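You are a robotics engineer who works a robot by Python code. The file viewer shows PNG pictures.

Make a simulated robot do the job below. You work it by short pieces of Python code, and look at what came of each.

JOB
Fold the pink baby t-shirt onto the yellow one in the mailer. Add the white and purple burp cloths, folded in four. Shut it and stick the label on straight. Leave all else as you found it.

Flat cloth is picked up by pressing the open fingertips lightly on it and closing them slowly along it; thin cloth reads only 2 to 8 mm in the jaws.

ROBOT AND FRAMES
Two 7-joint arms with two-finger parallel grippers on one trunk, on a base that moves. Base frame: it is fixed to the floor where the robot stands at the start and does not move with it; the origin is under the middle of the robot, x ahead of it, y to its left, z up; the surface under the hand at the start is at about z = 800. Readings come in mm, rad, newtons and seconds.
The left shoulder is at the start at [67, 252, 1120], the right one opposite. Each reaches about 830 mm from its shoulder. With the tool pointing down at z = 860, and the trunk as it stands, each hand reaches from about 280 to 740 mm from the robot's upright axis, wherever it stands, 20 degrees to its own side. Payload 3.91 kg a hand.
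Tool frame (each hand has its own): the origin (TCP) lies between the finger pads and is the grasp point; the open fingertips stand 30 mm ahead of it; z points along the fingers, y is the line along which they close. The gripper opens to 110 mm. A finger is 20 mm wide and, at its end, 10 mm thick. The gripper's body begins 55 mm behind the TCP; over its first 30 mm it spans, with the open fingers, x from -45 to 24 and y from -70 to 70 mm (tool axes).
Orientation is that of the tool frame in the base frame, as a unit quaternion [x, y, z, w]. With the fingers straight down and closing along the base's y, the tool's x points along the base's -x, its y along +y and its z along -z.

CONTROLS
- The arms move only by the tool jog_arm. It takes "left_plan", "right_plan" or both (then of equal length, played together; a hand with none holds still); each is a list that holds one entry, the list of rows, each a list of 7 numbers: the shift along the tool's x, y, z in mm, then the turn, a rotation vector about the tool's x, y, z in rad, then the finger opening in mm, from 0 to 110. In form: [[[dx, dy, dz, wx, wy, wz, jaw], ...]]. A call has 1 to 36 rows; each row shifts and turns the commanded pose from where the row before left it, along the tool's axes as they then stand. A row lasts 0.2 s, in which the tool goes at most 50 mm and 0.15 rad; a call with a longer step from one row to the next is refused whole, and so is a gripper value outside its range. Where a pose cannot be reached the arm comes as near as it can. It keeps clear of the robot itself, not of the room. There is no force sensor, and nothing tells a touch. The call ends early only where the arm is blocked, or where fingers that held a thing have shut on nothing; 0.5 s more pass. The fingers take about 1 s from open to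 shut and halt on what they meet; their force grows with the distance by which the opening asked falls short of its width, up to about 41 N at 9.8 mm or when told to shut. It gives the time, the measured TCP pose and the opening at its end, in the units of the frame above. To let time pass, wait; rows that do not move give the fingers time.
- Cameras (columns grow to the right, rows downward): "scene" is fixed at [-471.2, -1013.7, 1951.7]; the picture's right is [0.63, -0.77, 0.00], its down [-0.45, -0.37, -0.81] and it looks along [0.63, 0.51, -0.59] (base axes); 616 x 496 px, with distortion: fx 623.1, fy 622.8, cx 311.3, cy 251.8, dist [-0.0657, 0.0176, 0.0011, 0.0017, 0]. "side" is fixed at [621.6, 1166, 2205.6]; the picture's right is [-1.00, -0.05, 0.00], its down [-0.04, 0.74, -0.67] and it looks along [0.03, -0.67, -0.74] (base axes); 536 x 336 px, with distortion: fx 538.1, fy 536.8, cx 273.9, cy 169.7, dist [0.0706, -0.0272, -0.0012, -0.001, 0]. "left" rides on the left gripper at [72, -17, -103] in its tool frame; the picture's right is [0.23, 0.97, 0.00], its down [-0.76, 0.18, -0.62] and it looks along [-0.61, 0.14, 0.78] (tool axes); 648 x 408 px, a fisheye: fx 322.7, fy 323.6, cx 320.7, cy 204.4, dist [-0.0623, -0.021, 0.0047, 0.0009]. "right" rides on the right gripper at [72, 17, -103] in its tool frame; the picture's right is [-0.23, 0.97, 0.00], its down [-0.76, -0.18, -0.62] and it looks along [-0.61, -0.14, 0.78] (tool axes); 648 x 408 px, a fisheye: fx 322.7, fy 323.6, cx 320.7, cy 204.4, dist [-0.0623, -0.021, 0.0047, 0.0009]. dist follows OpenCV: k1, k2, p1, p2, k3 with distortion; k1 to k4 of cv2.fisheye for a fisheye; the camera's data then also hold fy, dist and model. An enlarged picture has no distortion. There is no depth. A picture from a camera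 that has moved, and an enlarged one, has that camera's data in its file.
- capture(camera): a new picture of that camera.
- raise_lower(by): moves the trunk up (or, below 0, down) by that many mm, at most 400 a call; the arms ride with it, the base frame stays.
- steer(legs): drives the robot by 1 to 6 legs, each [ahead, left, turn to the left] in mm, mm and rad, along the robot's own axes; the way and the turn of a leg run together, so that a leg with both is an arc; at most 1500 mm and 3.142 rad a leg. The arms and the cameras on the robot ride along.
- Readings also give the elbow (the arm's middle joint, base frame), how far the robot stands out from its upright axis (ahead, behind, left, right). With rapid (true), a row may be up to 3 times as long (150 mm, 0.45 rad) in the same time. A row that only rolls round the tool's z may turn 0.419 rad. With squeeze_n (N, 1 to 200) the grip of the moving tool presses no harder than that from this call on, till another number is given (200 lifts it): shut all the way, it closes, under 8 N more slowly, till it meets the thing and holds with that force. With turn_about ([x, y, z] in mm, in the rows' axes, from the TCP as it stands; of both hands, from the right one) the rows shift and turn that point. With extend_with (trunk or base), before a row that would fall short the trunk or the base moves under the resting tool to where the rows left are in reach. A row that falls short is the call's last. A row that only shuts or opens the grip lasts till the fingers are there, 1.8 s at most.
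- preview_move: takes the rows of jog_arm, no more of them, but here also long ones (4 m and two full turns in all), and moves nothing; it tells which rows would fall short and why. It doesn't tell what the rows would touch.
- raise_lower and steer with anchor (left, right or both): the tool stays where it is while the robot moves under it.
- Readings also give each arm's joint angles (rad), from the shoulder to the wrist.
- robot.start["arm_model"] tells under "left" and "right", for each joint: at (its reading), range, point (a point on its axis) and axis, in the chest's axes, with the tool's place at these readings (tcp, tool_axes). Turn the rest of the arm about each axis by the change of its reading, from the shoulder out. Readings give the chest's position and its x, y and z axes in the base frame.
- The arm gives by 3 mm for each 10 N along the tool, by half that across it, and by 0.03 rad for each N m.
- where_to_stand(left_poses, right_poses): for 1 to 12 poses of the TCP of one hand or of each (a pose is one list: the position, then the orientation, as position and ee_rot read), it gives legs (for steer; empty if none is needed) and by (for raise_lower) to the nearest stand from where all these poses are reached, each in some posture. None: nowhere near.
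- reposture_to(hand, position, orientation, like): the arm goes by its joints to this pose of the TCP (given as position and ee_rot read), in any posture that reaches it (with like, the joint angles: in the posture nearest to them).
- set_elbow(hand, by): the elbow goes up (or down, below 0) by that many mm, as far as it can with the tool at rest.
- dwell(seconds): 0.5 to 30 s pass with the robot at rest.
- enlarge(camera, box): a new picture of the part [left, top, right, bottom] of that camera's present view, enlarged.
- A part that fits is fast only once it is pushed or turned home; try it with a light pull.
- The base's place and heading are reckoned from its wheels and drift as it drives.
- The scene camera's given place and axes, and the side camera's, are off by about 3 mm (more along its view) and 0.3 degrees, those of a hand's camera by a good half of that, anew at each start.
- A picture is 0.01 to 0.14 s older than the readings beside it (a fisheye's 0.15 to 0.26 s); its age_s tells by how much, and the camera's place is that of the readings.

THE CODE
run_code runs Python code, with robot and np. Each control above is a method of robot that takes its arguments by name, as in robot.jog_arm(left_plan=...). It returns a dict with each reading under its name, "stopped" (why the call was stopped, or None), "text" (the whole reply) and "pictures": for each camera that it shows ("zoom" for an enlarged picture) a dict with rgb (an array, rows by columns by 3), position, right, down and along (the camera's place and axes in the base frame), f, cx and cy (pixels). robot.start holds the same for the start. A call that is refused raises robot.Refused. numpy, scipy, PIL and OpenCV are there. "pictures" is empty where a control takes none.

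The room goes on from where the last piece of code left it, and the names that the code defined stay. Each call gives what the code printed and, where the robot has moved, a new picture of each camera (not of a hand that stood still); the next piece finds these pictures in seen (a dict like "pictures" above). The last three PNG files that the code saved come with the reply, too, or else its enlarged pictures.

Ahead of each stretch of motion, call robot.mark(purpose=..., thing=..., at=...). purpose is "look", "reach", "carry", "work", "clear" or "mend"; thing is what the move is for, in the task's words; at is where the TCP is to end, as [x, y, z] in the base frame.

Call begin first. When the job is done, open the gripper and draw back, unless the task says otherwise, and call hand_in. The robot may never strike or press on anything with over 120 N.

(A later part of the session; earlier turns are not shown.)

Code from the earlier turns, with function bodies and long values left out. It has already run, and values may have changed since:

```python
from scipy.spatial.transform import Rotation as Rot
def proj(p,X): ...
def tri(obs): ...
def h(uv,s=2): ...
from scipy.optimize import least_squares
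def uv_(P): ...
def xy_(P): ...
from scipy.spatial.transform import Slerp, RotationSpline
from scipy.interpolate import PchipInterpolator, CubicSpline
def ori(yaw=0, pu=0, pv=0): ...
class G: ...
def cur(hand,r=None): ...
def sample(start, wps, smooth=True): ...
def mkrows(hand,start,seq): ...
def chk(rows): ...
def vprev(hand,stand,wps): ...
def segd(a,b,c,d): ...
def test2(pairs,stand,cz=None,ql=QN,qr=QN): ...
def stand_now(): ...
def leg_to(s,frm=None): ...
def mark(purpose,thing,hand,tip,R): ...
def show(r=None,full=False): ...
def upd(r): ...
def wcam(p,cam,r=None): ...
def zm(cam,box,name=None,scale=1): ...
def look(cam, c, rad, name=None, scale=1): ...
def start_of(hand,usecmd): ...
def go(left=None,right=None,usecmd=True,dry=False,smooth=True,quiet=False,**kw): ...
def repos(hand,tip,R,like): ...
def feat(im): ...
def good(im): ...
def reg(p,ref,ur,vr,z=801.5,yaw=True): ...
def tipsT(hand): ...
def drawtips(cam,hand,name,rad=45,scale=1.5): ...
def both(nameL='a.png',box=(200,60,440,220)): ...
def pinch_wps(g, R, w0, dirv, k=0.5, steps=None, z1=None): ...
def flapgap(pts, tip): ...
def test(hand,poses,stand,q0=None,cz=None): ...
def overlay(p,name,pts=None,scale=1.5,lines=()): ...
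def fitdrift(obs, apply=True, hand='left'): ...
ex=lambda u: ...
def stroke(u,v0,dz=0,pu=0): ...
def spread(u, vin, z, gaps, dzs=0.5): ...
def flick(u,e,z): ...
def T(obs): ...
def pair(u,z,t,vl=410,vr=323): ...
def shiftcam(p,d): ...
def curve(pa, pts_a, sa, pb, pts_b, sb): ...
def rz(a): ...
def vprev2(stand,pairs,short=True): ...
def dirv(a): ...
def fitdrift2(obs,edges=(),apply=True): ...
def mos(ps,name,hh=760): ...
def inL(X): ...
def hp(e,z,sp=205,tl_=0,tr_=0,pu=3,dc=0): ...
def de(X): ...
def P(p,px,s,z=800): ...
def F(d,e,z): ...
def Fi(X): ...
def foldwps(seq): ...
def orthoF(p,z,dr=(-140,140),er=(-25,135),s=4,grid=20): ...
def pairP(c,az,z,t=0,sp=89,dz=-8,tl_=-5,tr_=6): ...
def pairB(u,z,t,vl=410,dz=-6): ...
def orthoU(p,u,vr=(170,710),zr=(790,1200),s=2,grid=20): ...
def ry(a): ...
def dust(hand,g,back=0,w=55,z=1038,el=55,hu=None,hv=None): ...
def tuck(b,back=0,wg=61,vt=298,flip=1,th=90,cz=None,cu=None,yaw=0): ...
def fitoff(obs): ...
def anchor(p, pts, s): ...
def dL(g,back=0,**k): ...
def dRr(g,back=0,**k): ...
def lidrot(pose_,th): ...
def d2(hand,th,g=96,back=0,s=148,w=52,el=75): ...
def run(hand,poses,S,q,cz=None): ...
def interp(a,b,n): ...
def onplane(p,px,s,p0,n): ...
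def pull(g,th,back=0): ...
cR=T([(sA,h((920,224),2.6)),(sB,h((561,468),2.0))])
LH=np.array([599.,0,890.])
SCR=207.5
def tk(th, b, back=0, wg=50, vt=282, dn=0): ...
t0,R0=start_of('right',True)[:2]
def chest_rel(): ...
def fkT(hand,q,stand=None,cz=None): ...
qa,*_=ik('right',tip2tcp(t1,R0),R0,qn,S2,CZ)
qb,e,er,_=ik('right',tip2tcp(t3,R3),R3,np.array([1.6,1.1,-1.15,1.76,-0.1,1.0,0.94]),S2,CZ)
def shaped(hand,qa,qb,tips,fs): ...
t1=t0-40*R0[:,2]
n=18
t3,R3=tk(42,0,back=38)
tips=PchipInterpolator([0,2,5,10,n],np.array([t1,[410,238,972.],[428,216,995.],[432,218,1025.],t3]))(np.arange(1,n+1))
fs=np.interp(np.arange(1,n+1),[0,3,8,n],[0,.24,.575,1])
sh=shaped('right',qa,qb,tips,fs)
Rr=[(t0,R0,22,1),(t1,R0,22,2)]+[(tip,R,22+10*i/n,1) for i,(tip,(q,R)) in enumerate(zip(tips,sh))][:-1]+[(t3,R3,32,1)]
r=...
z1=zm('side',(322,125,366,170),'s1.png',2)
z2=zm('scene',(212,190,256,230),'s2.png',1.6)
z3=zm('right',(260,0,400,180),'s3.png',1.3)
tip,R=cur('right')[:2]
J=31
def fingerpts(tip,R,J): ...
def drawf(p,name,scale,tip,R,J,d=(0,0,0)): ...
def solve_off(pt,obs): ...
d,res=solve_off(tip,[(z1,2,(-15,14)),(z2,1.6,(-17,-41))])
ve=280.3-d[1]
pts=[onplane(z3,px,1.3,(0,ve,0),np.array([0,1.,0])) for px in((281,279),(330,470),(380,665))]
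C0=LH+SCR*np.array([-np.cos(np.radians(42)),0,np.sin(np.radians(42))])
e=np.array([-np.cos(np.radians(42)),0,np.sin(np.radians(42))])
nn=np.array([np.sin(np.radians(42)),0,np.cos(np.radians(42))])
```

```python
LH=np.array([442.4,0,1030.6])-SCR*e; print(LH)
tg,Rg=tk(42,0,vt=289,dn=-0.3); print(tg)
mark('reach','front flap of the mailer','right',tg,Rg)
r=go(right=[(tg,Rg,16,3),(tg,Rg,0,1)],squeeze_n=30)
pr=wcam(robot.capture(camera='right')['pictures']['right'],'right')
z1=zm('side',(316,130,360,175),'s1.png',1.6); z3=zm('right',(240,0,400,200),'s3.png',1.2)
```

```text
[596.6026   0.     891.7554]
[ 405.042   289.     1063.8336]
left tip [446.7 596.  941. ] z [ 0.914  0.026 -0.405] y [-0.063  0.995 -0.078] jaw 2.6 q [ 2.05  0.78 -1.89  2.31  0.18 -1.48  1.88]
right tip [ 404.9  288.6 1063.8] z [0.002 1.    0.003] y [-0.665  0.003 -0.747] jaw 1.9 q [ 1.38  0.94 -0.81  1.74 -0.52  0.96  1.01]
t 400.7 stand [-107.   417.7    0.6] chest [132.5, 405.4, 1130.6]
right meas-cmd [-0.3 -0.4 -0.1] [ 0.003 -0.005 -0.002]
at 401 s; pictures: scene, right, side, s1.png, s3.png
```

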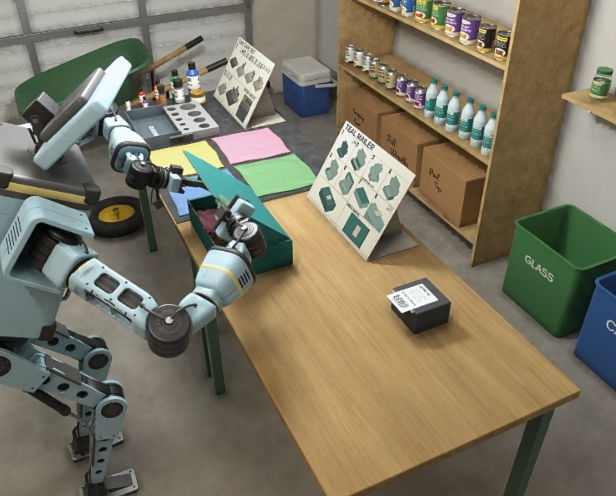

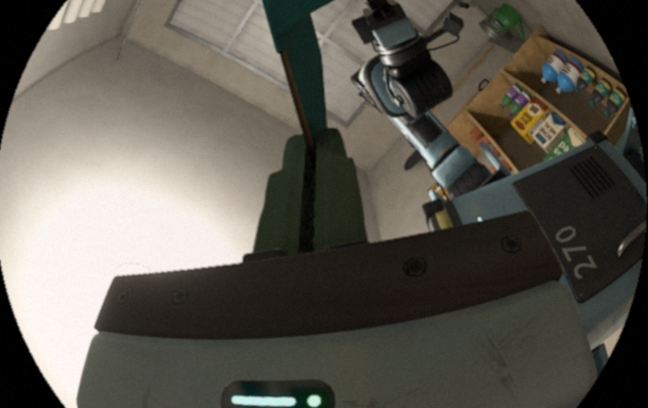

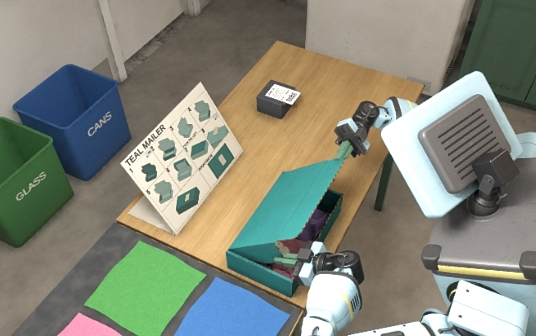

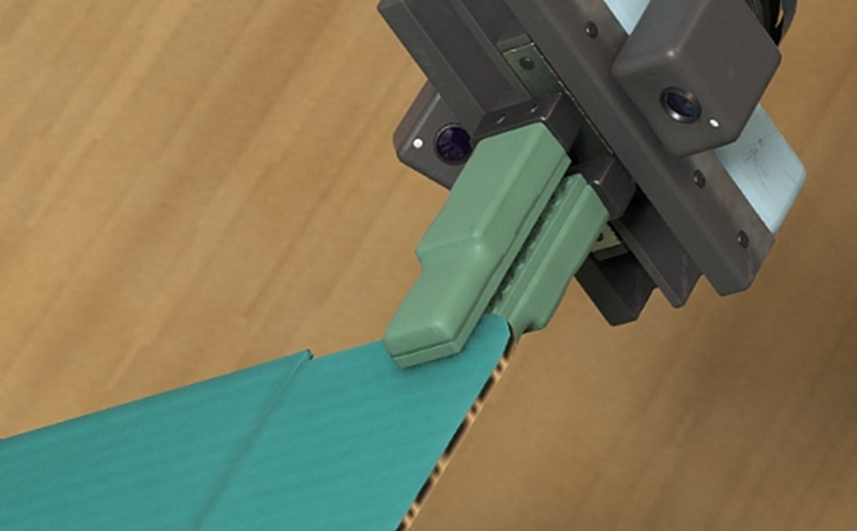

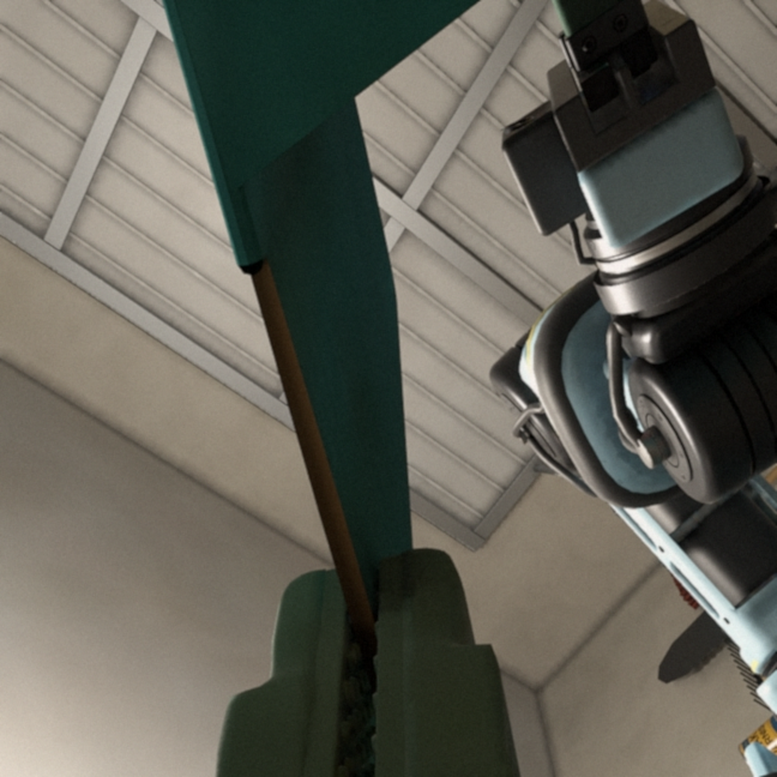

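```python
from scipy.spatial import cKDTree
def boxpts(x,y,z,st_=6):
    g=np.stack(np.meshgrid(*[np.linspace(a,b,max(2,int(abs(b-a)/st_)+1)) for a,b in(x,y,z)],indexing='ij'),-1)
    m=np.zeros(g.shape[:3],bool); m[[0,-1]]=1; m[:,[0,-1]]=1; m[:,:,[0,-1]]=1
    return g[m]
def handpts(hand,tip,R,J):
    sg=-1 if hand=='left' else 1; parts={}
    parts['fing']=np.vstack([boxpts((-10,10),(s*J/2,s*(J/2+10)),(-25,0),4) for s in(-1,1)]+[boxpts((-10,10),(s*J/2,s*(J/2+17)),(-85,-25)) for s in(-1,1)])
    parts['body']=np.vstack([boxpts((-45,24),(-70,70),(-125,-85)),boxpts((-62,-25),(-20,20),(-130,-92))])
    parts['cam']=boxpts((52,94),(sg*17-20,sg*17+20),(-165,-128))
    a=np.linspace(0,2*np.pi,24); parts['wrist']=np.array([(48*np.cos(t),48*np.sin(t),z) for t in a for z in np.linspace(-270,-125,12)])
    return {k:np.array(tip)+v@R.T for k,v in parts.items()}
def mailer(th,b,H=(599,892),dustf=True):
    t=np.radians(th); e=np.array([-np.cos(t),0,np.sin(t)]); n=np.array([np.sin(t),0,np.cos(t)]); O=np.array([H[0],0,H[1]]); V=np.array([0,1.,0])
    f=np.radians(th-b); et=np.array([-np.cos(f),0,np.sin(f)])
    out=[O+s*e+v*V for s in np.linspace(0,207.5,36) for v in np.linspace(278,609,56)]
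    out+=[O+207.5*e+w*et+v*V for w in np.linspace(0,77,16) for v in np.linspace(280,606,56)]
    if dustf: out+=[O+s*e-w*n+v*V for w in np.linspace(0,80,16) for s in np.linspace(w,201-.4*w,24) for v in(276,611)]
    return np.vstack([out,boxpts((386.5,600.5),(265,275),(799,890)),boxpts((386.5,600.5),(611,621),(799,890)),boxpts((386.5,389.5),(265,621),(799,890))])
def gaps(hand,tip,R,J,M,off=(0,0,0)):
    tr=cKDTree(M); return {k:int(tr.query(v+np.array(off))[0].min()) for k,v in handpts(hand,tip,R,J).items()}
tl,Rl=start_of('left',True)[:2]; tl1=tl-40*Rl[:,2]; Rw=ori(-90,35,0); tw=np.array([392,520,1040.])
Sl=Slerp([0,1],Rot.from_matrix([Rl,Rw]))
L=[(tl,Rl,22,1),(tl1,Rl,22,2),(np.array([418,665,985.]),Sl(.12).as_matrix(),22,3),(np.array([420,668,1060.]),Sl(.4).as_matrix(),22,4),(np.array([400,590,1065.]),Sl(.75).as_matrix(),22,6),(tw,Rw,22,5)]
TB=[(42,0,1),(42,0,2),(42,0,3),(41,28,4),(36,72,6),(26,101,5)]
Rr=[(*tk(a,b,vt=289,dn=-0.3),0,n) for a,b,n in TB[:3]]
tt=np.r_[0,np.cumsum([x[2] for x in TB])]; ths=PchipInterpolator(tt,[42]+[x[0] for x in TB])(np.arange(1,tt[-1]+1)); bs=PchipInterpolator(tt,[0]+[x[1] for x in TB])(np.arange(1,tt[-1]+1))
Rr=[(*tk(a,b,vt=289,dn=-0.3),0,1) for a,b in zip(ths,bs)]
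sl=sample(start_of('left',True),L)
for (tip,R,j),a,b,w in zip(sl,ths,bs,Rr):
    M=mailer(a,b); print(round(a),round(b),tip.round(),gaps('left',tip,R,j,M,(0,4,2)),gaps('right',w[0],w[1],2,M,(0,7,2)))
r=go(left=L,right=Rr,dry=True)
```

```text
42 0 [448. 596. 940.] {'fing': 0, 'body': 31, 'cam': 92, 'wrist': 56} {'fing': 0, 'body': 69, 'cam': 108, 'wrist': 105}
42 0 [429. 596. 946.] {'fing': 0, 'body': 39, 'cam': 111, 'wrist': 65} {'fing': 0, 'body': 69, 'cam': 108, 'wrist': 105}
42 0 [411. 595. 957.] {'fing': 12, 'body': 44, 'cam': 132, 'wrist': 76} {'fing': 0, 'body': 69, 'cam': 108, 'wrist': 105}
42 0 [413. 613. 965.] {'fing': 14, 'body': 37, 'cam': 136, 'wrist': 70} {'fing': 0, 'body': 69, 'cam': 108, 'wrist': 105}
42 0 [416. 646. 974.] {'fing': 22, 'body': 37, 'cam': 139, 'wrist': 70} {'fing': 0, 'body': 69, 'cam': 108, 'wrist': 105}
42 0 [418. 665. 985.] {'fing': 39, 'body': 35, 'cam': 143, 'wrist': 74} {'fing': 0, 'body': 69, 'cam': 108, 'wrist': 105}
42 3 [ 419.  666. 1003.] {'fing': 42, 'body': 27, 'cam': 131, 'wrist': 71} {'fing': 0, 'body': 69, 'cam': 108, 'wrist': 105}
42 10 [ 419.  667. 1028.] {'fing': 39, 'body': 33, 'cam': 118, 'wrist': 77} {'fing': 1, 'body': 69, 'cam': 108, 'wrist': 105}
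41 20 [ 420.  668. 1050.] {'fing': 41, 'body': 47, 'cam': 115, 'wrist': 90} {'fing': 0, 'body': 69, 'cam': 108, 'wrist': 105}
41 28 [ 420.  668. 1060.] {'fing': 50, 'body': 59, 'cam': 122, 'wrist': 104} {'fing': 0, 'body': 69, 'cam': 108, 'wrist': 105}
41 35 [ 419.  664. 1062.] {'fing': 50, 'body': 68, 'cam': 129, 'wrist': 113} {'fing': 0, 'body': 67, 'cam': 108, 'wrist': 105}
40 43 [ 416.  654. 1063.] {'fing': 47, 'body': 79, 'cam': 135, 'wrist': 123} {'fing': 0, 'body': 65, 'cam': 108, 'wrist': 105}
39 51 [ 412.  639. 1064.] {'fing': 45, 'body': 91, 'cam': 144, 'wrist': 136} {'fing': 0, 'body': 65, 'cam': 108, 'wrist': 105}
38 58 [ 407.  622. 1064.] {'fing': 46, 'body': 106, 'cam': 155, 'wrist': 150} {'fing': 1, 'body': 65, 'cam': 108, 'wrist': 105}
37 65 [ 403.  605. 1065.] {'fing': 51, 'body': 122, 'cam': 168, 'wrist': 165} {'fing': 1, 'body': 58, 'cam': 108, 'wrist': 105}
36 72 [ 400.  590. 1065.] {'fing': 58, 'body': 137, 'cam': 182, 'wrist': 179} {'fing': 1, 'body': 55, 'cam': 108, 'wrist': 105}
35 78 [ 398.  576. 1064.] {'fing': 61, 'body': 145, 'cam': 188, 'wrist': 185} {'fing': 1, 'body': 54, 'cam': 108, 'wrist': 101}
33 84 [ 396.  563. 1060.] {'fing': 62, 'body': 146, 'cam': 188, 'wrist': 185} {'fing': 1, 'body': 54, 'cam': 108, 'wrist': 98}
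31 90 [ 394.  549. 1054.] {'fing': 61, 'body': 146, 'cam': 187, 'wrist': 185} {'fing': 1, 'body': 54, 'cam': 108, 'wrist': 95}
28 96 [ 393.  534. 1047.] {'fing': 61, 'body': 145, 'cam': 187, 'wrist': 185} {'fing': 1, 'body': 54, 'cam': 108, 'wrist': 94}
26 101 [ 392.  520. 1040.] {'fing': 60, 'body': 145, 'cam': 188, 'wrist': 185} {'fing': 1, 'body': 54, 'cam': 108, 'wrist': 94}
left 21 rows, max step (np.float64(35.3), np.float64(0.122))
right 21 rows, max step (np.float64(10.5), np.float64(0.166))
every row is in reach
at 401 s; pictures: scene, side
```

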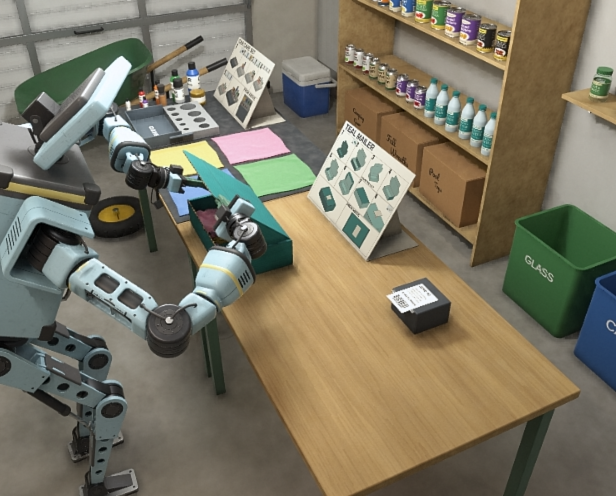

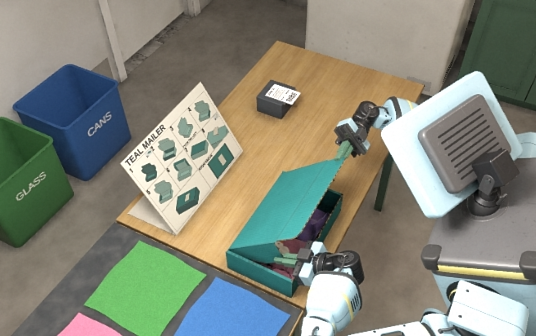

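```python
tw=np.array([396,520,1025.])
L=[(tl,Rl,22,1),(tl1,Rl,22,2),(np.array([418,665,985.]),Sl(.12).as_matrix(),22,3),(np.array([420,668,1055.]),Sl(.4).as_matrix(),22,4),(np.array([402,590,1055.]),Sl(.75).as_matrix(),22,6),(tw,Rw,22,6)]
TB=[(42,0,1),(42,0,2),(42,0,3),(41.3,23,4),(36.5,66,6),(26,101,6)]
tt=np.r_[0,np.cumsum([x[2] for x in TB])]; ths=PchipInterpolator(tt,[42]+[x[0] for x in TB])(np.arange(1,tt[-1]+1)); bs=PchipInterpolator(tt,[0]+[x[1] for x in TB])(np.arange(1,tt[-1]+1))
Rr=[(*tk(a,b,vt=289,dn=-0.3),0,1) for a,b in zip(ths,bs)]
print([min(gaps('left',tip,R,j,mailer(a,b),(0,4,2)).values()) for (tip,R,j),a,b in zip(sample(start_of('left',True),L),ths,bs)])
r=go(left=L,right=Rr,dry=True)
mr=chk(mkrows('right',start_of('right',True),sample(start_of('right',True),Rr)))
if 'every row' in r['text'] and mr[1]<=0.15:
    mark('work','front flap of the mailer','right',*Rr[-1][:2])
    r=go(left=L,right=Rr)
    pl=wcam(robot.capture(camera='left')['pictures']['left'],'left'); pr=wcam(robot.capture(camera='right')['pictures']['right'],'right')
    sA=zm('side',(215,140,350,300),'s1.png',2.6)
    sB=zm('scene',(175,160,305,290),'s2.png',2.0)
    z3=zm('right',(230,0,430,220),'s3.png',1.5)
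```

```text
[0, 0, 12, 14, 22, 35, 28, 32, 39, 45, 44, 38, 33, 32, 38, 45, 50, 52, 51, 49, 47, 45]
left 22 rows, max step (np.float64(35.3), np.float64(0.122))
right 22 rows, max step (np.float64(9.9), np.float64(0.147))
every row is in reach
left tip [ 396.1  519.8 1025.1] z [ 0.574  0.004 -0.819] y [ 0.819 -0.001  0.574] jaw 21.6 q [ 2.6   0.52 -1.86  2.14  1.33 -1.33  0.08]
right tip [397.1 288.2 933.5] z [ 0.002  1.    -0.012] y [ 0.964 -0.005 -0.267] jaw 1.9 q [ 0.94  0.65 -0.4   1.63 -0.91  1.21 -1.05]
t 405.9 stand [-107.1  417.7    0.6] chest [132.6, 405.4, 1130.5]
left meas-cmd [ 0.1 -0.3  0.1] [ 0.004 -0.001  0.001]
right meas-cmd [-0.4 -0.8 -0.5] [-0.012  0.009 -0.002]
at 406 s; pictures: scene, right, left, side, s1.png, s2.png, s3.png
```

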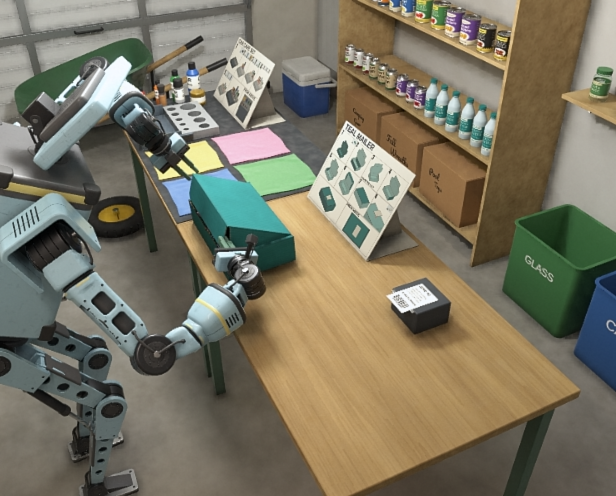

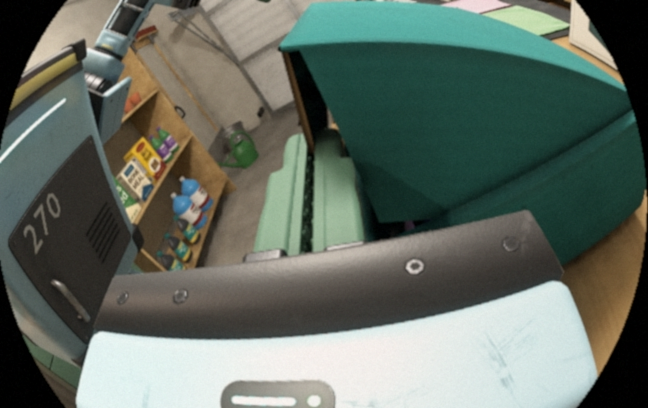

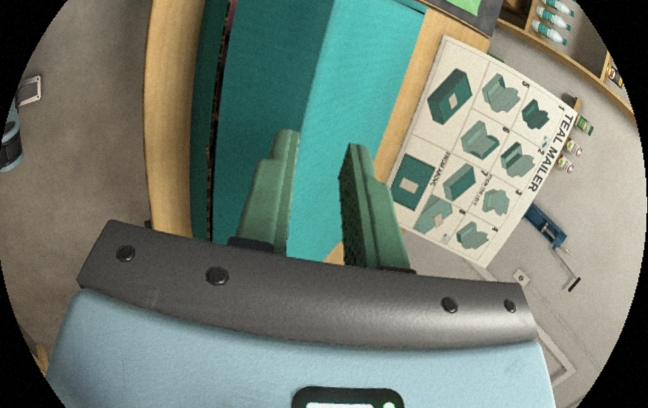

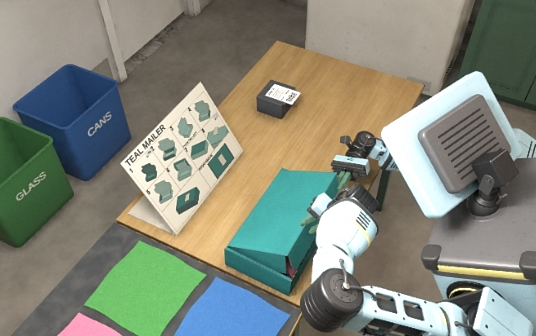

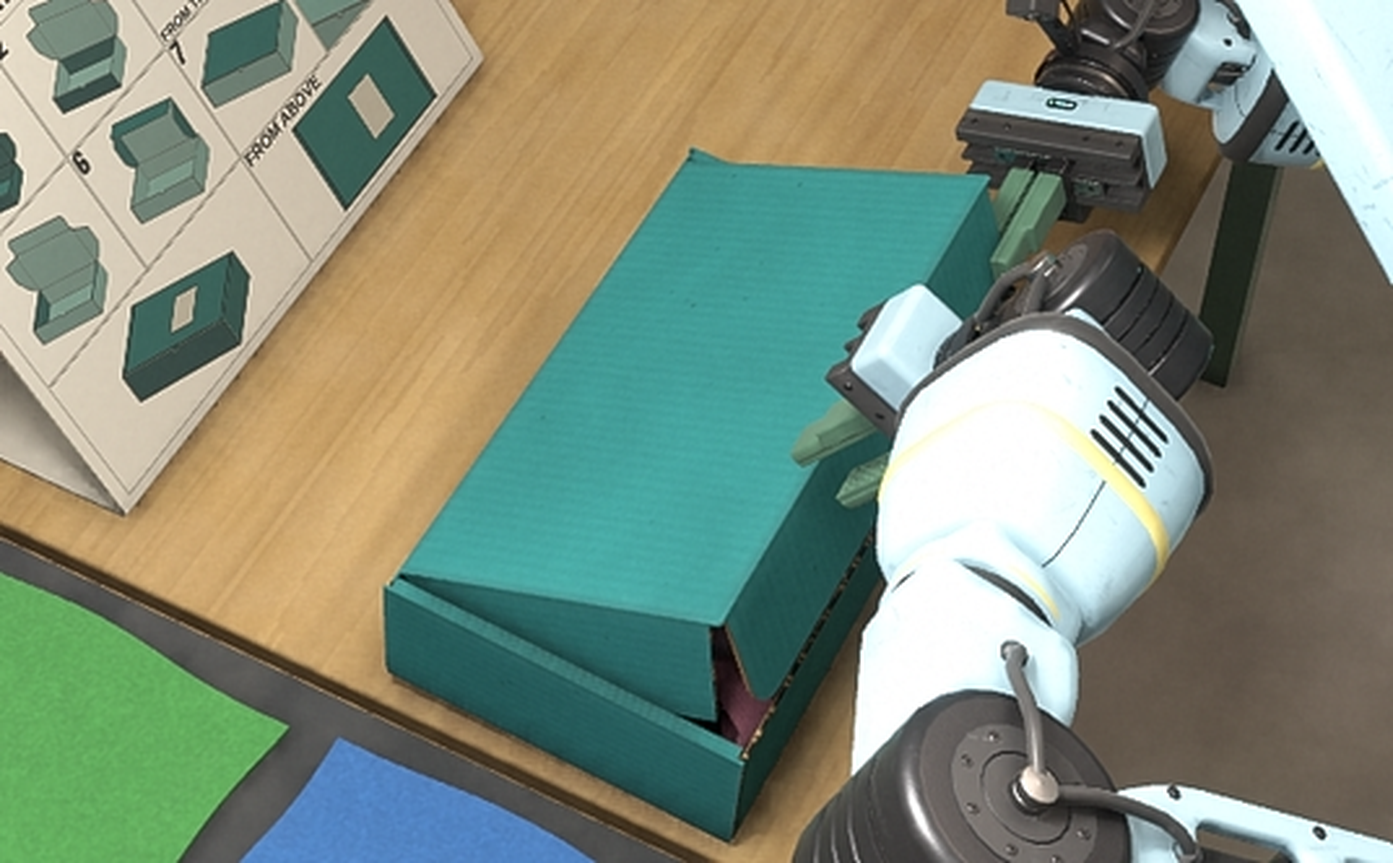

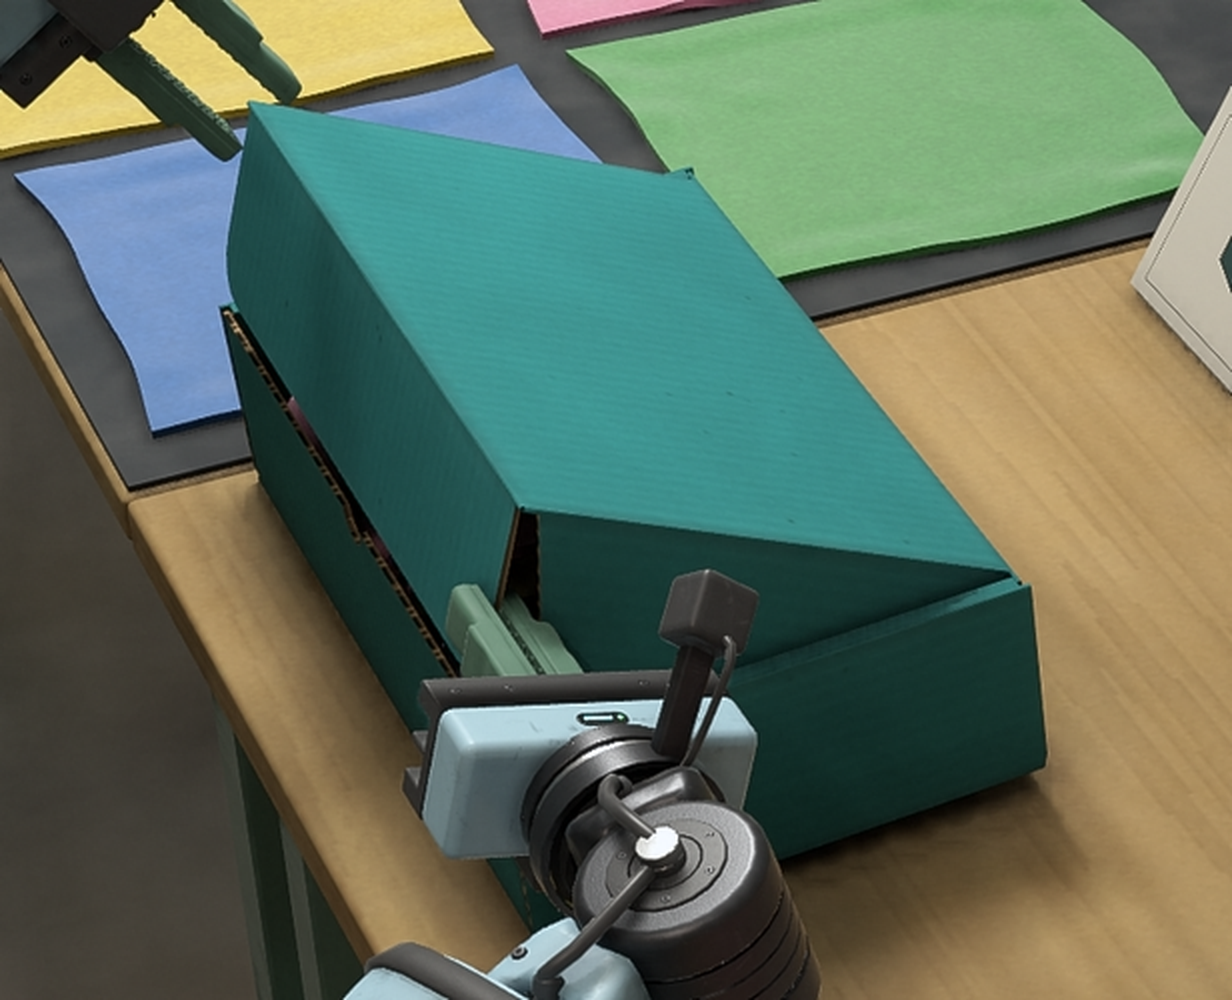

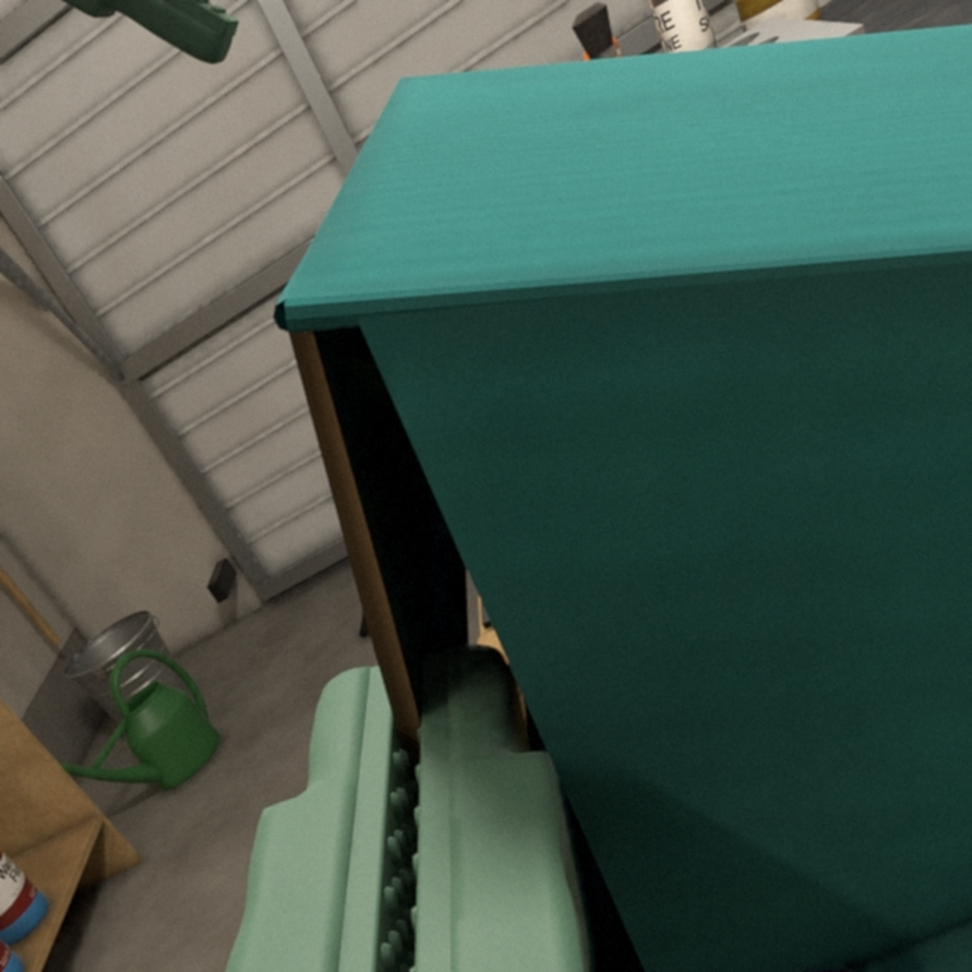

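```python
M_={}
for n,a,b in [('b_br',(692,150),(1030,587)),('b_bl',(385,587),(692,169)),('b_fl',(743,760),(220,307)),('b_fl0',(735,840),(259,483)),('creR',(990,177),(522,507)),('creL',(725,623),(250,101))]:
    X,res=tri([(sA,h(a,2.6)),(sB,h(b,2.0))]); M_[n]=uv_(X); print(n,M_[n].round(1),res)
z1=zm('scene',(180,185,235,255),'s1.png',2); z2=zm('side',(275,245,320,300),'s2.png',2); z3=zm('left',(160,0,340,240),'s3.png',1.5)
```

```text
b_br [606.  263.4 901.6] [0.4 0.4]
b_bl [605.4 620.6 902.2] [0.1 0.1]
b_fl [390.7 618.9 890.6] [1. 1.]
b_fl0 [395.4 616.5 800.7] [0.1 0.1]
creR [412.  274.7 989.4] [0.2 0.2]
creL [410.8 607.2 990. ] [0.7 0.7]
at 406 s; pictures: s1.png, s2.png, s3.png
```

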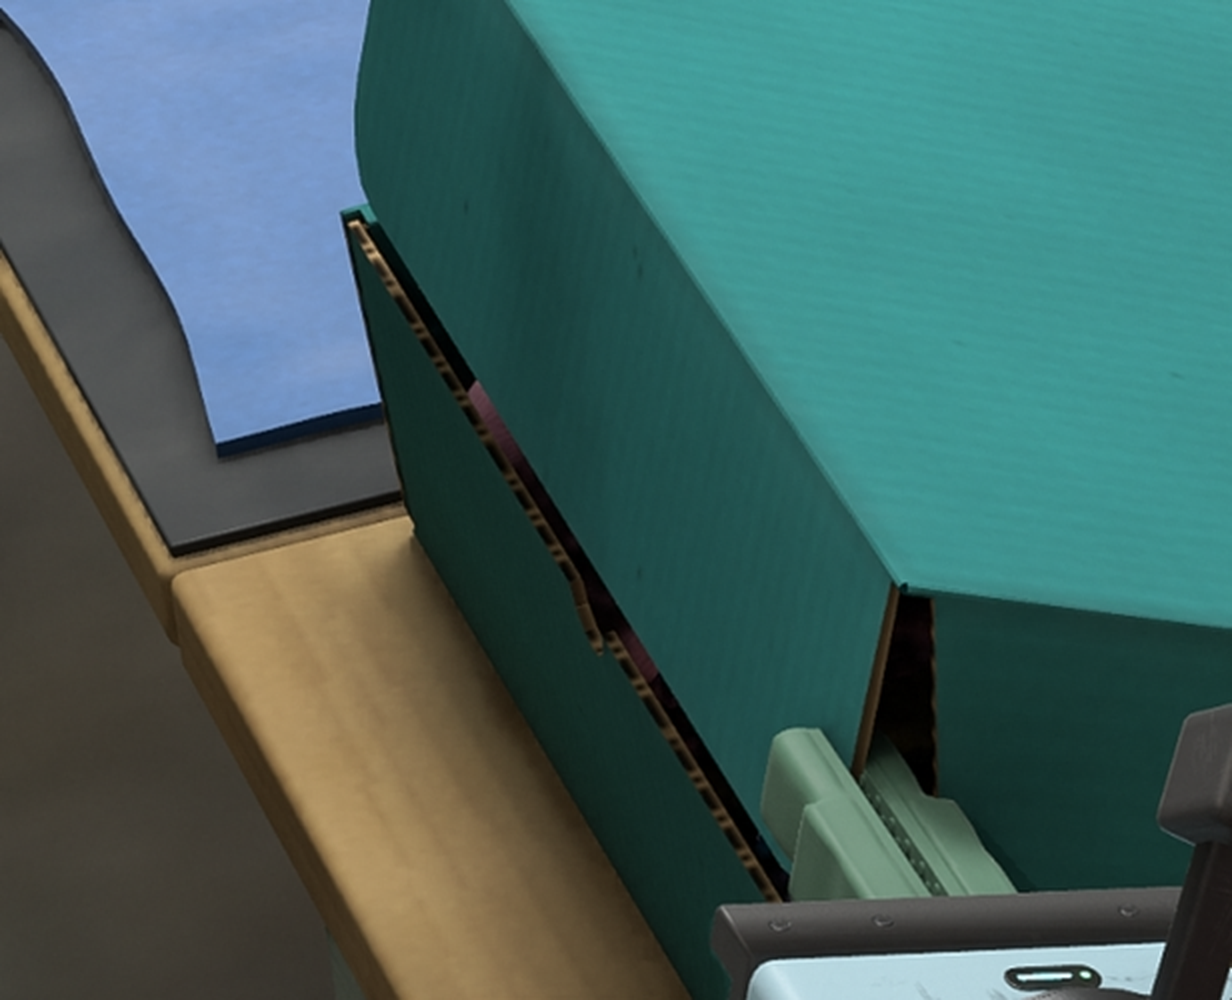

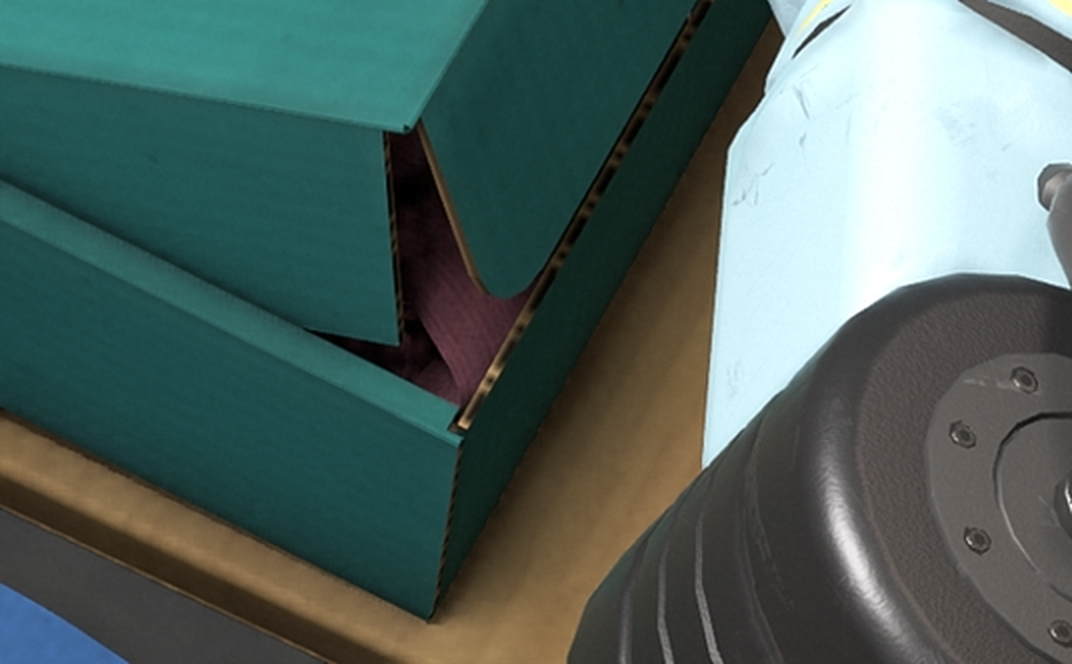

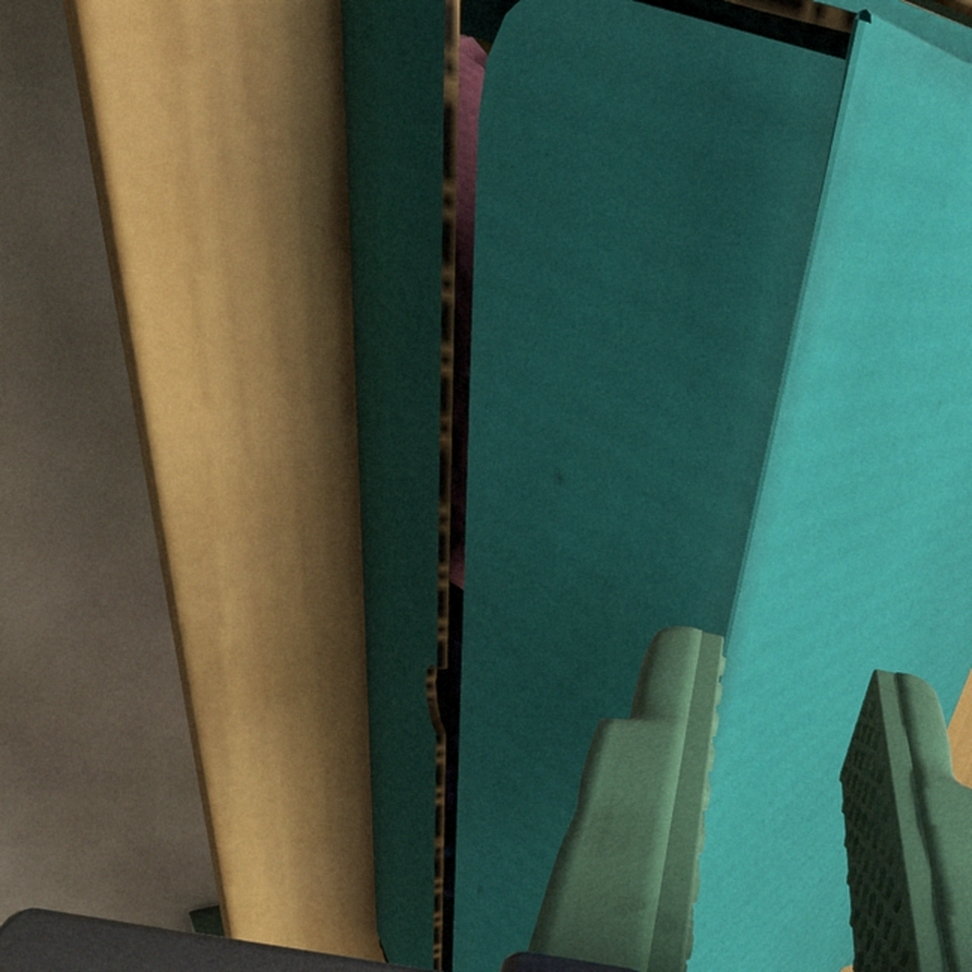

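```python
def ray2(p,px,s):
    a=P(p,px,s,850); b=P(p,px,s,950); return a,b
def line_uz(obs,lab):
    A=[];B=[]
    for p,px,s in obs:
        a,b=ray2(p,px,s); dd=(b-a)[[0,2]]; dd/=np.linalg.norm(dd); nrm=np.array([dd[1],-dd[0]]); A.append(nrm); B.append(nrm@a[[0,2]])
        print('   ',lab,'u at z=890: %.1f  slope du/dz %.2f  v %.0f'%((a+(b-a)*.4)[0],dd[0]/dd[1],(a+(b-a)*.4)[1]))
    x=np.linalg.lstsq(np.array(A),np.array(B),rcond=None)[0]; print(lab,x.round(1),(np.array(A)@x-B).round(1)); return x
line_uz([(z1,(480,380),2),(z1,(660,675),2),(z2,(565,232),2),(z2,(688,0),2)],'tuck edge')
line_uz([(z1,(365,225),2),(z1,(470,392),2),(z1,(780,893),2),(z2,(470,425),2),(z2,(560,255),2),(z2,(712,0),2)],'wall inner')
for px in((478,150),(462,600),(452,960)): a,b=ray2(z3,px,1.5); print('L tuck',(a+(b-a)*.4).round(1),((b-a)/100).round(2))
for px in((460,50),(450,600),(445,950)): a,b=ray2(z3,px,1.5); print('L wall',(a+(b-a)*.4).round(1),((b-a)/100).round(2))
for px in((857,20),(725,630)): a,b=ray2(z3,px,1.5); print('L crease',(a+(b-a)*1.38).round(1),((b-a)/100).round(2))
```

```text
tuck edge u at z=890: 396.8  slope du/dz -0.37  v 537
    tuck edge u at z=890: 396.2  slope du/dz -0.37  v 408
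    tuck edge u at z=890: 393.7  slope du/dz -0.24  v 559
    tuck edge u at z=890: 396.1  slope du/dz -0.25  v 487
tuck edge [391.7 902.9] [-0.3  0.3  1.1 -1.2]
    wall inner u at z=890: 393.0  slope du/dz -0.37  v 612
    wall inner u at z=890: 393.3  slope du/dz -0.37  v 533
    wall inner u at z=890: 393.4  slope du/dz -0.37  v 322
    wall inner u at z=890: 390.4  slope du/dz -0.24  v 615
    wall inner u at z=890: 392.0  slope du/dz -0.24  v 565
    wall inner u at z=890: 391.0  slope du/dz -0.24  v 484
wall inner [387. 907.] [ 0.2 -0.1 -0.1  0.7 -0.9  0.1]
L tuck [397.5 570.9 890. ] [-0.39  0.1   1.  ]
L tuck [396.3 470.8 890. ] [-0.38  0.52  1.  ]
L tuck [395.7 332.5 890. ] [-0.38  1.11  1.  ]
L wall [393.4 586.2 890. ] [-0.37  0.03  1.  ]
L wall [393. 471. 890.] [-0.37  0.52  1.  ]
L wall [393.1 338.5 890. ] [-0.37  1.09  1.  ]
L crease [411.1 603.7 988. ] [-0.77 -0.08  1.  ]
L crease [410.1 512.4 988. ] [-0.76  0.59  1.  ]
at 406 s; pictures: none, as the robot has not moved
```

```python
tr0,Rr0=start_of('right',True)[:2]
Ctrue=np.array([412.3,0,988.2]); Ctold=LH+SCR*np.array([-np.cos(np.radians(26)),0,np.sin(np.radians(26))])
zr=zm('right',(230,0,430,220))
print('crease end told',onplane(zr,(298,322),1.5,(0,272.5,0),np.array([0,1.,0])).round(1),Ctold.round(1))
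Cp=np.array([412.4,0,985.5])   # pivot in told frame
HB=np.array([608.5,0,892.5])
def lidpt(th,s,o=0): t=np.radians(th); return HB+s*np.array([-np.cos(t),0,np.sin(t)])+o*np.array([np.sin(t),0,np.cos(t)])
def tk2(th,b,back=0,dn=0):
    dphi=(th-b)-(-72.); Rr_=ry(dphi); C=Cp+(lidpt(th,209.5)-Ctrue)
    R=Rr_@Rr0; tip=C+Rr_@(tr0-Cp); tip[1]=tr0[1]-back
    return tip+dn*R[:,1],R
print(tk2(24,96)[0],tk2(24,104.5),tr0)
Rp=ori(-90,5,0)
def lp(th,ex=0,s=115): q=lidpt(th,s,1.3); return np.array([q[0]+10*min(1,th/8),470,q[2]-2.5-ex]),Rp
hov=np.array([512,470,958.])
L=[(np.array([460,492,1012.]),ori(-90,18,0),6,3),(hov,Rp,0,3),(*lp(24,1),0,4)]
Rr=[(tr0,Rr0,0,6),(*tk2(24,104.5),0,4)]
for tip,R,j in sample(start_of('left',True),L): print(tip.round(),gaps('left',tip,R,j,mailer(24,96,(604.5,903.5)),(0,4,2)))
r=go(left=L,right=Rr,dry=True)
```

```text
crease end told [410.6 272.5 984.7] [410.1   0.  982.7]
[402.2638 289.     923.8548] (array([409.9894, 289.    , 922.2072]), array([[ 0.1132,  0.9936,  0.    ],
       [ 0.    , -0.    ,  1.    ],
       [ 0.9936, -0.1132, -0.    ]])) [397.4516 289.     934.3435]
[ 419.  510. 1023.] {'fing': 30, 'body': 115, 'cam': 158, 'wrist': 155}
[ 440.  501. 1018.] {'fing': 28, 'body': 104, 'cam': 147, 'wrist': 144}
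[ 460.  492. 1012.] {'fing': 33, 'body': 95, 'cam': 139, 'wrist': 135}
[482. 483. 997.] {'fing': 29, 'body': 79, 'cam': 126, 'wrist': 121}
[502. 474. 974.] {'fing': 18, 'body': 60, 'cam': 112, 'wrist': 105}
[512. 470. 958.] {'fing': 9, 'body': 54, 'cam': 108, 'wrist': 100}
[513. 470. 950.] {'fing': 2, 'body': 47, 'cam': 101, 'wrist': 93}
[513. 470. 943.] {'fing': 1, 'body': 41, 'cam': 95, 'wrist': 87}
[514. 470. 939.] {'fing': 1, 'body': 37, 'cam': 91, 'wrist': 83}
[514. 470. 937.] {'fing': 0, 'body': 36, 'cam': 89, 'wrist': 81}
left 10 rows, max step (np.float64(33.0), np.float64(0.099))
right 10 rows, max step (np.float64(6.2), np.float64(0.037))
every row is in reach
at 406 s; pictures: scene, side, 748_zoom.png
```

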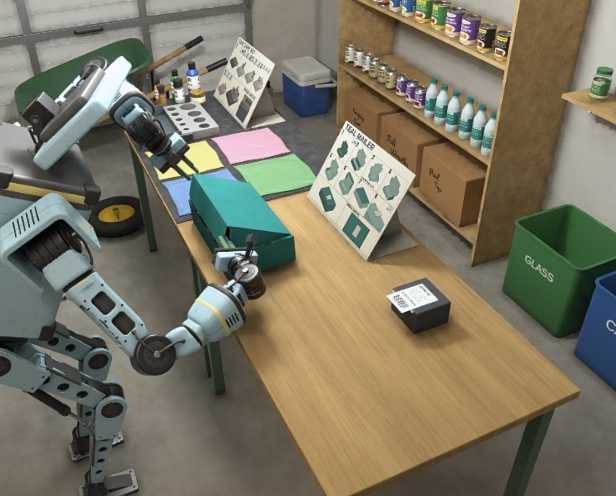

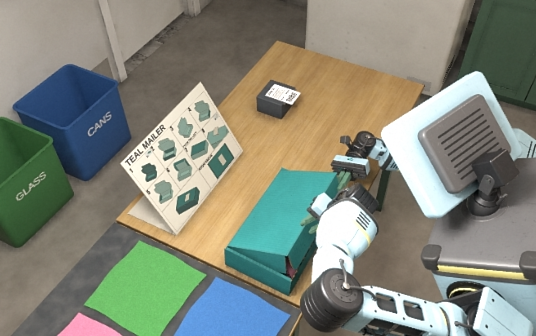

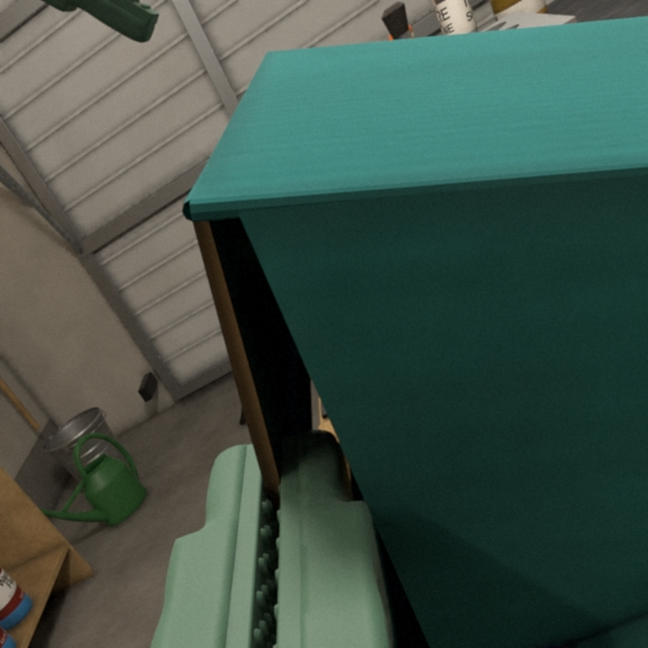

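```python
tip,R=cur('right')[:2]
for vv in(265,268,271):
    q=[onplane(zr,px,1,(0,vv,0),np.array([0,1.,0])) for px in((240,218),(312,385),(378,530),(428,645))]
    print(vv,[((x-tip)@R[:,:2]).round(1) for x in q])
print('tuck',[((onplane(zr,px,1,(0,272.5,0),np.array([0,1.,0]))-tip)@R[:,:2]).round(1) for px in((203,225),(240,370),(270,485))])
drawf(zr,'s3.png',1.5,tip,R,2.5)
```

```text
265 [array([52.4,  5.7]), array([28.1, 10.1]), array([ 0.2, 15.8]), array([-28.5,  21.1])]
268 [array([51.9,  5.4]), array([26.9,  9.9]), array([-1.8, 15.7]), array([-31.2,  21.2])]
271 [array([51.4,  5.1]), array([25.7,  9.7]), array([-3.8, 15.7]), array([-34. ,  21.3])]
tuck [array([51.4, -0.4]), array([30.1, -1. ]), array([ 8.9, -1.4])]
at 406 s; pictures: s3.png
```

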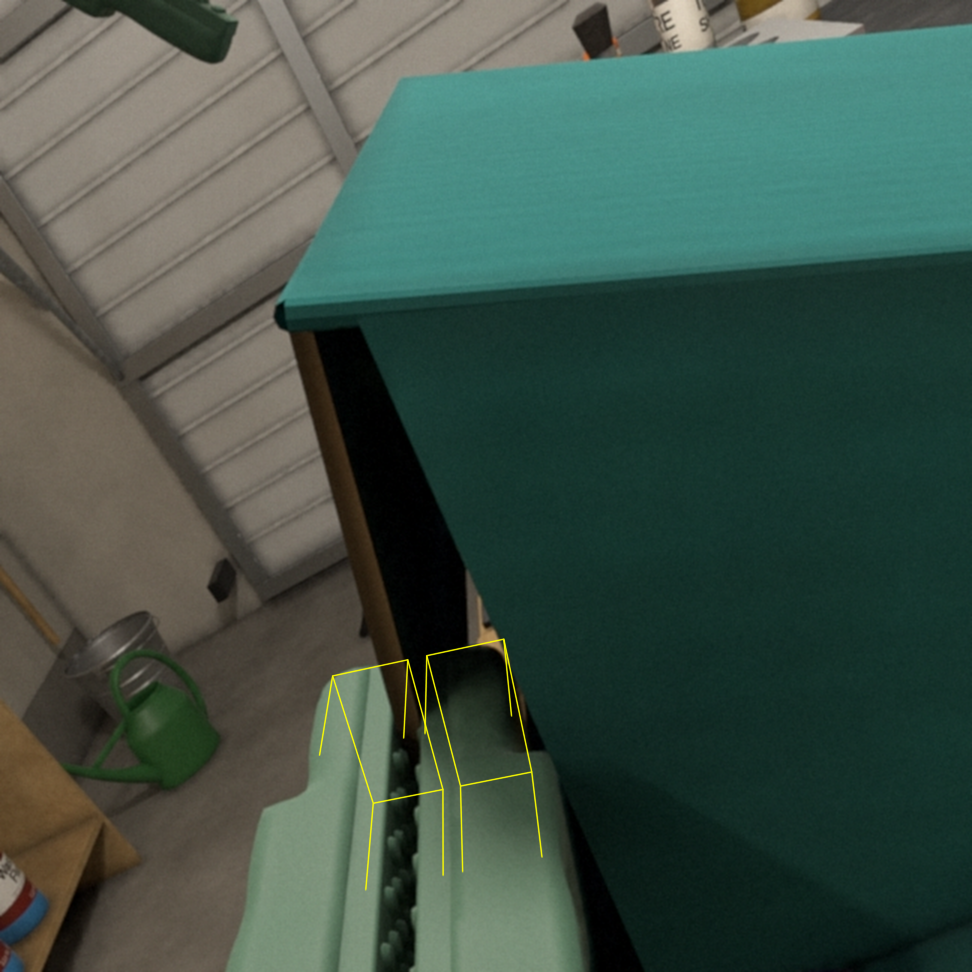

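```python
Cp=np.array([411.3,0,985.3])
L=[(np.array([460,492,1012.]),ori(-90,18,0),6,3),(hov,Rp,0,3),(*lp(23,1),0,4)]
Rr=[(tr0,Rr0,0,6),(*tk2(23,102),0,4)]
r=go(left=L,right=Rr,dry=True)
if 'every row' in r['text']:
    mark('work','front flap of the mailer','right',*Rr[-1][:2])
    r=go(left=L,right=Rr)
    sA=zm('side',(215,140,350,300)); sB=zm('scene',(175,160,305,290),'s1.png',2.0)
    z1=zm('scene',(180,185,235,255),'s2.png',2); zr=zm('right',(230,0,430,220),'s3.png',1.5)
```

```text
left 10 rows, max step (np.float64(32.9), np.float64(0.099))
right 10 rows, max step (np.float64(6.3), np.float64(0.031))
every row is in reach
left tip [513.7 470.4 935.1] z [ 0.088  0.004 -0.996] y [0.996 0.001 0.088] jaw 0.0 q [ 2.26  0.14 -1.83  1.1   1.78 -1.41 -0.65]
right tip [406.8 287.9 918.3] z [-0.004  1.    -0.009] y [ 0.988  0.002 -0.153] jaw 2.2 q [ 0.95  0.61 -0.39  1.55 -0.93  1.26 -1.21]
t 408.3 stand [-107.1  417.7    0.6] chest [132.5, 405.4, 1131.0]
left meas-cmd [ 0.6  0.3 -0. ] [ 0.004 -0.     0.002]
right meas-cmd [-0.2 -1.1 -0.6] [-0.009  0.014  0.004]
at 409 s; pictures: scene, right, left, side, s1.png, s2.png, s3.png
```

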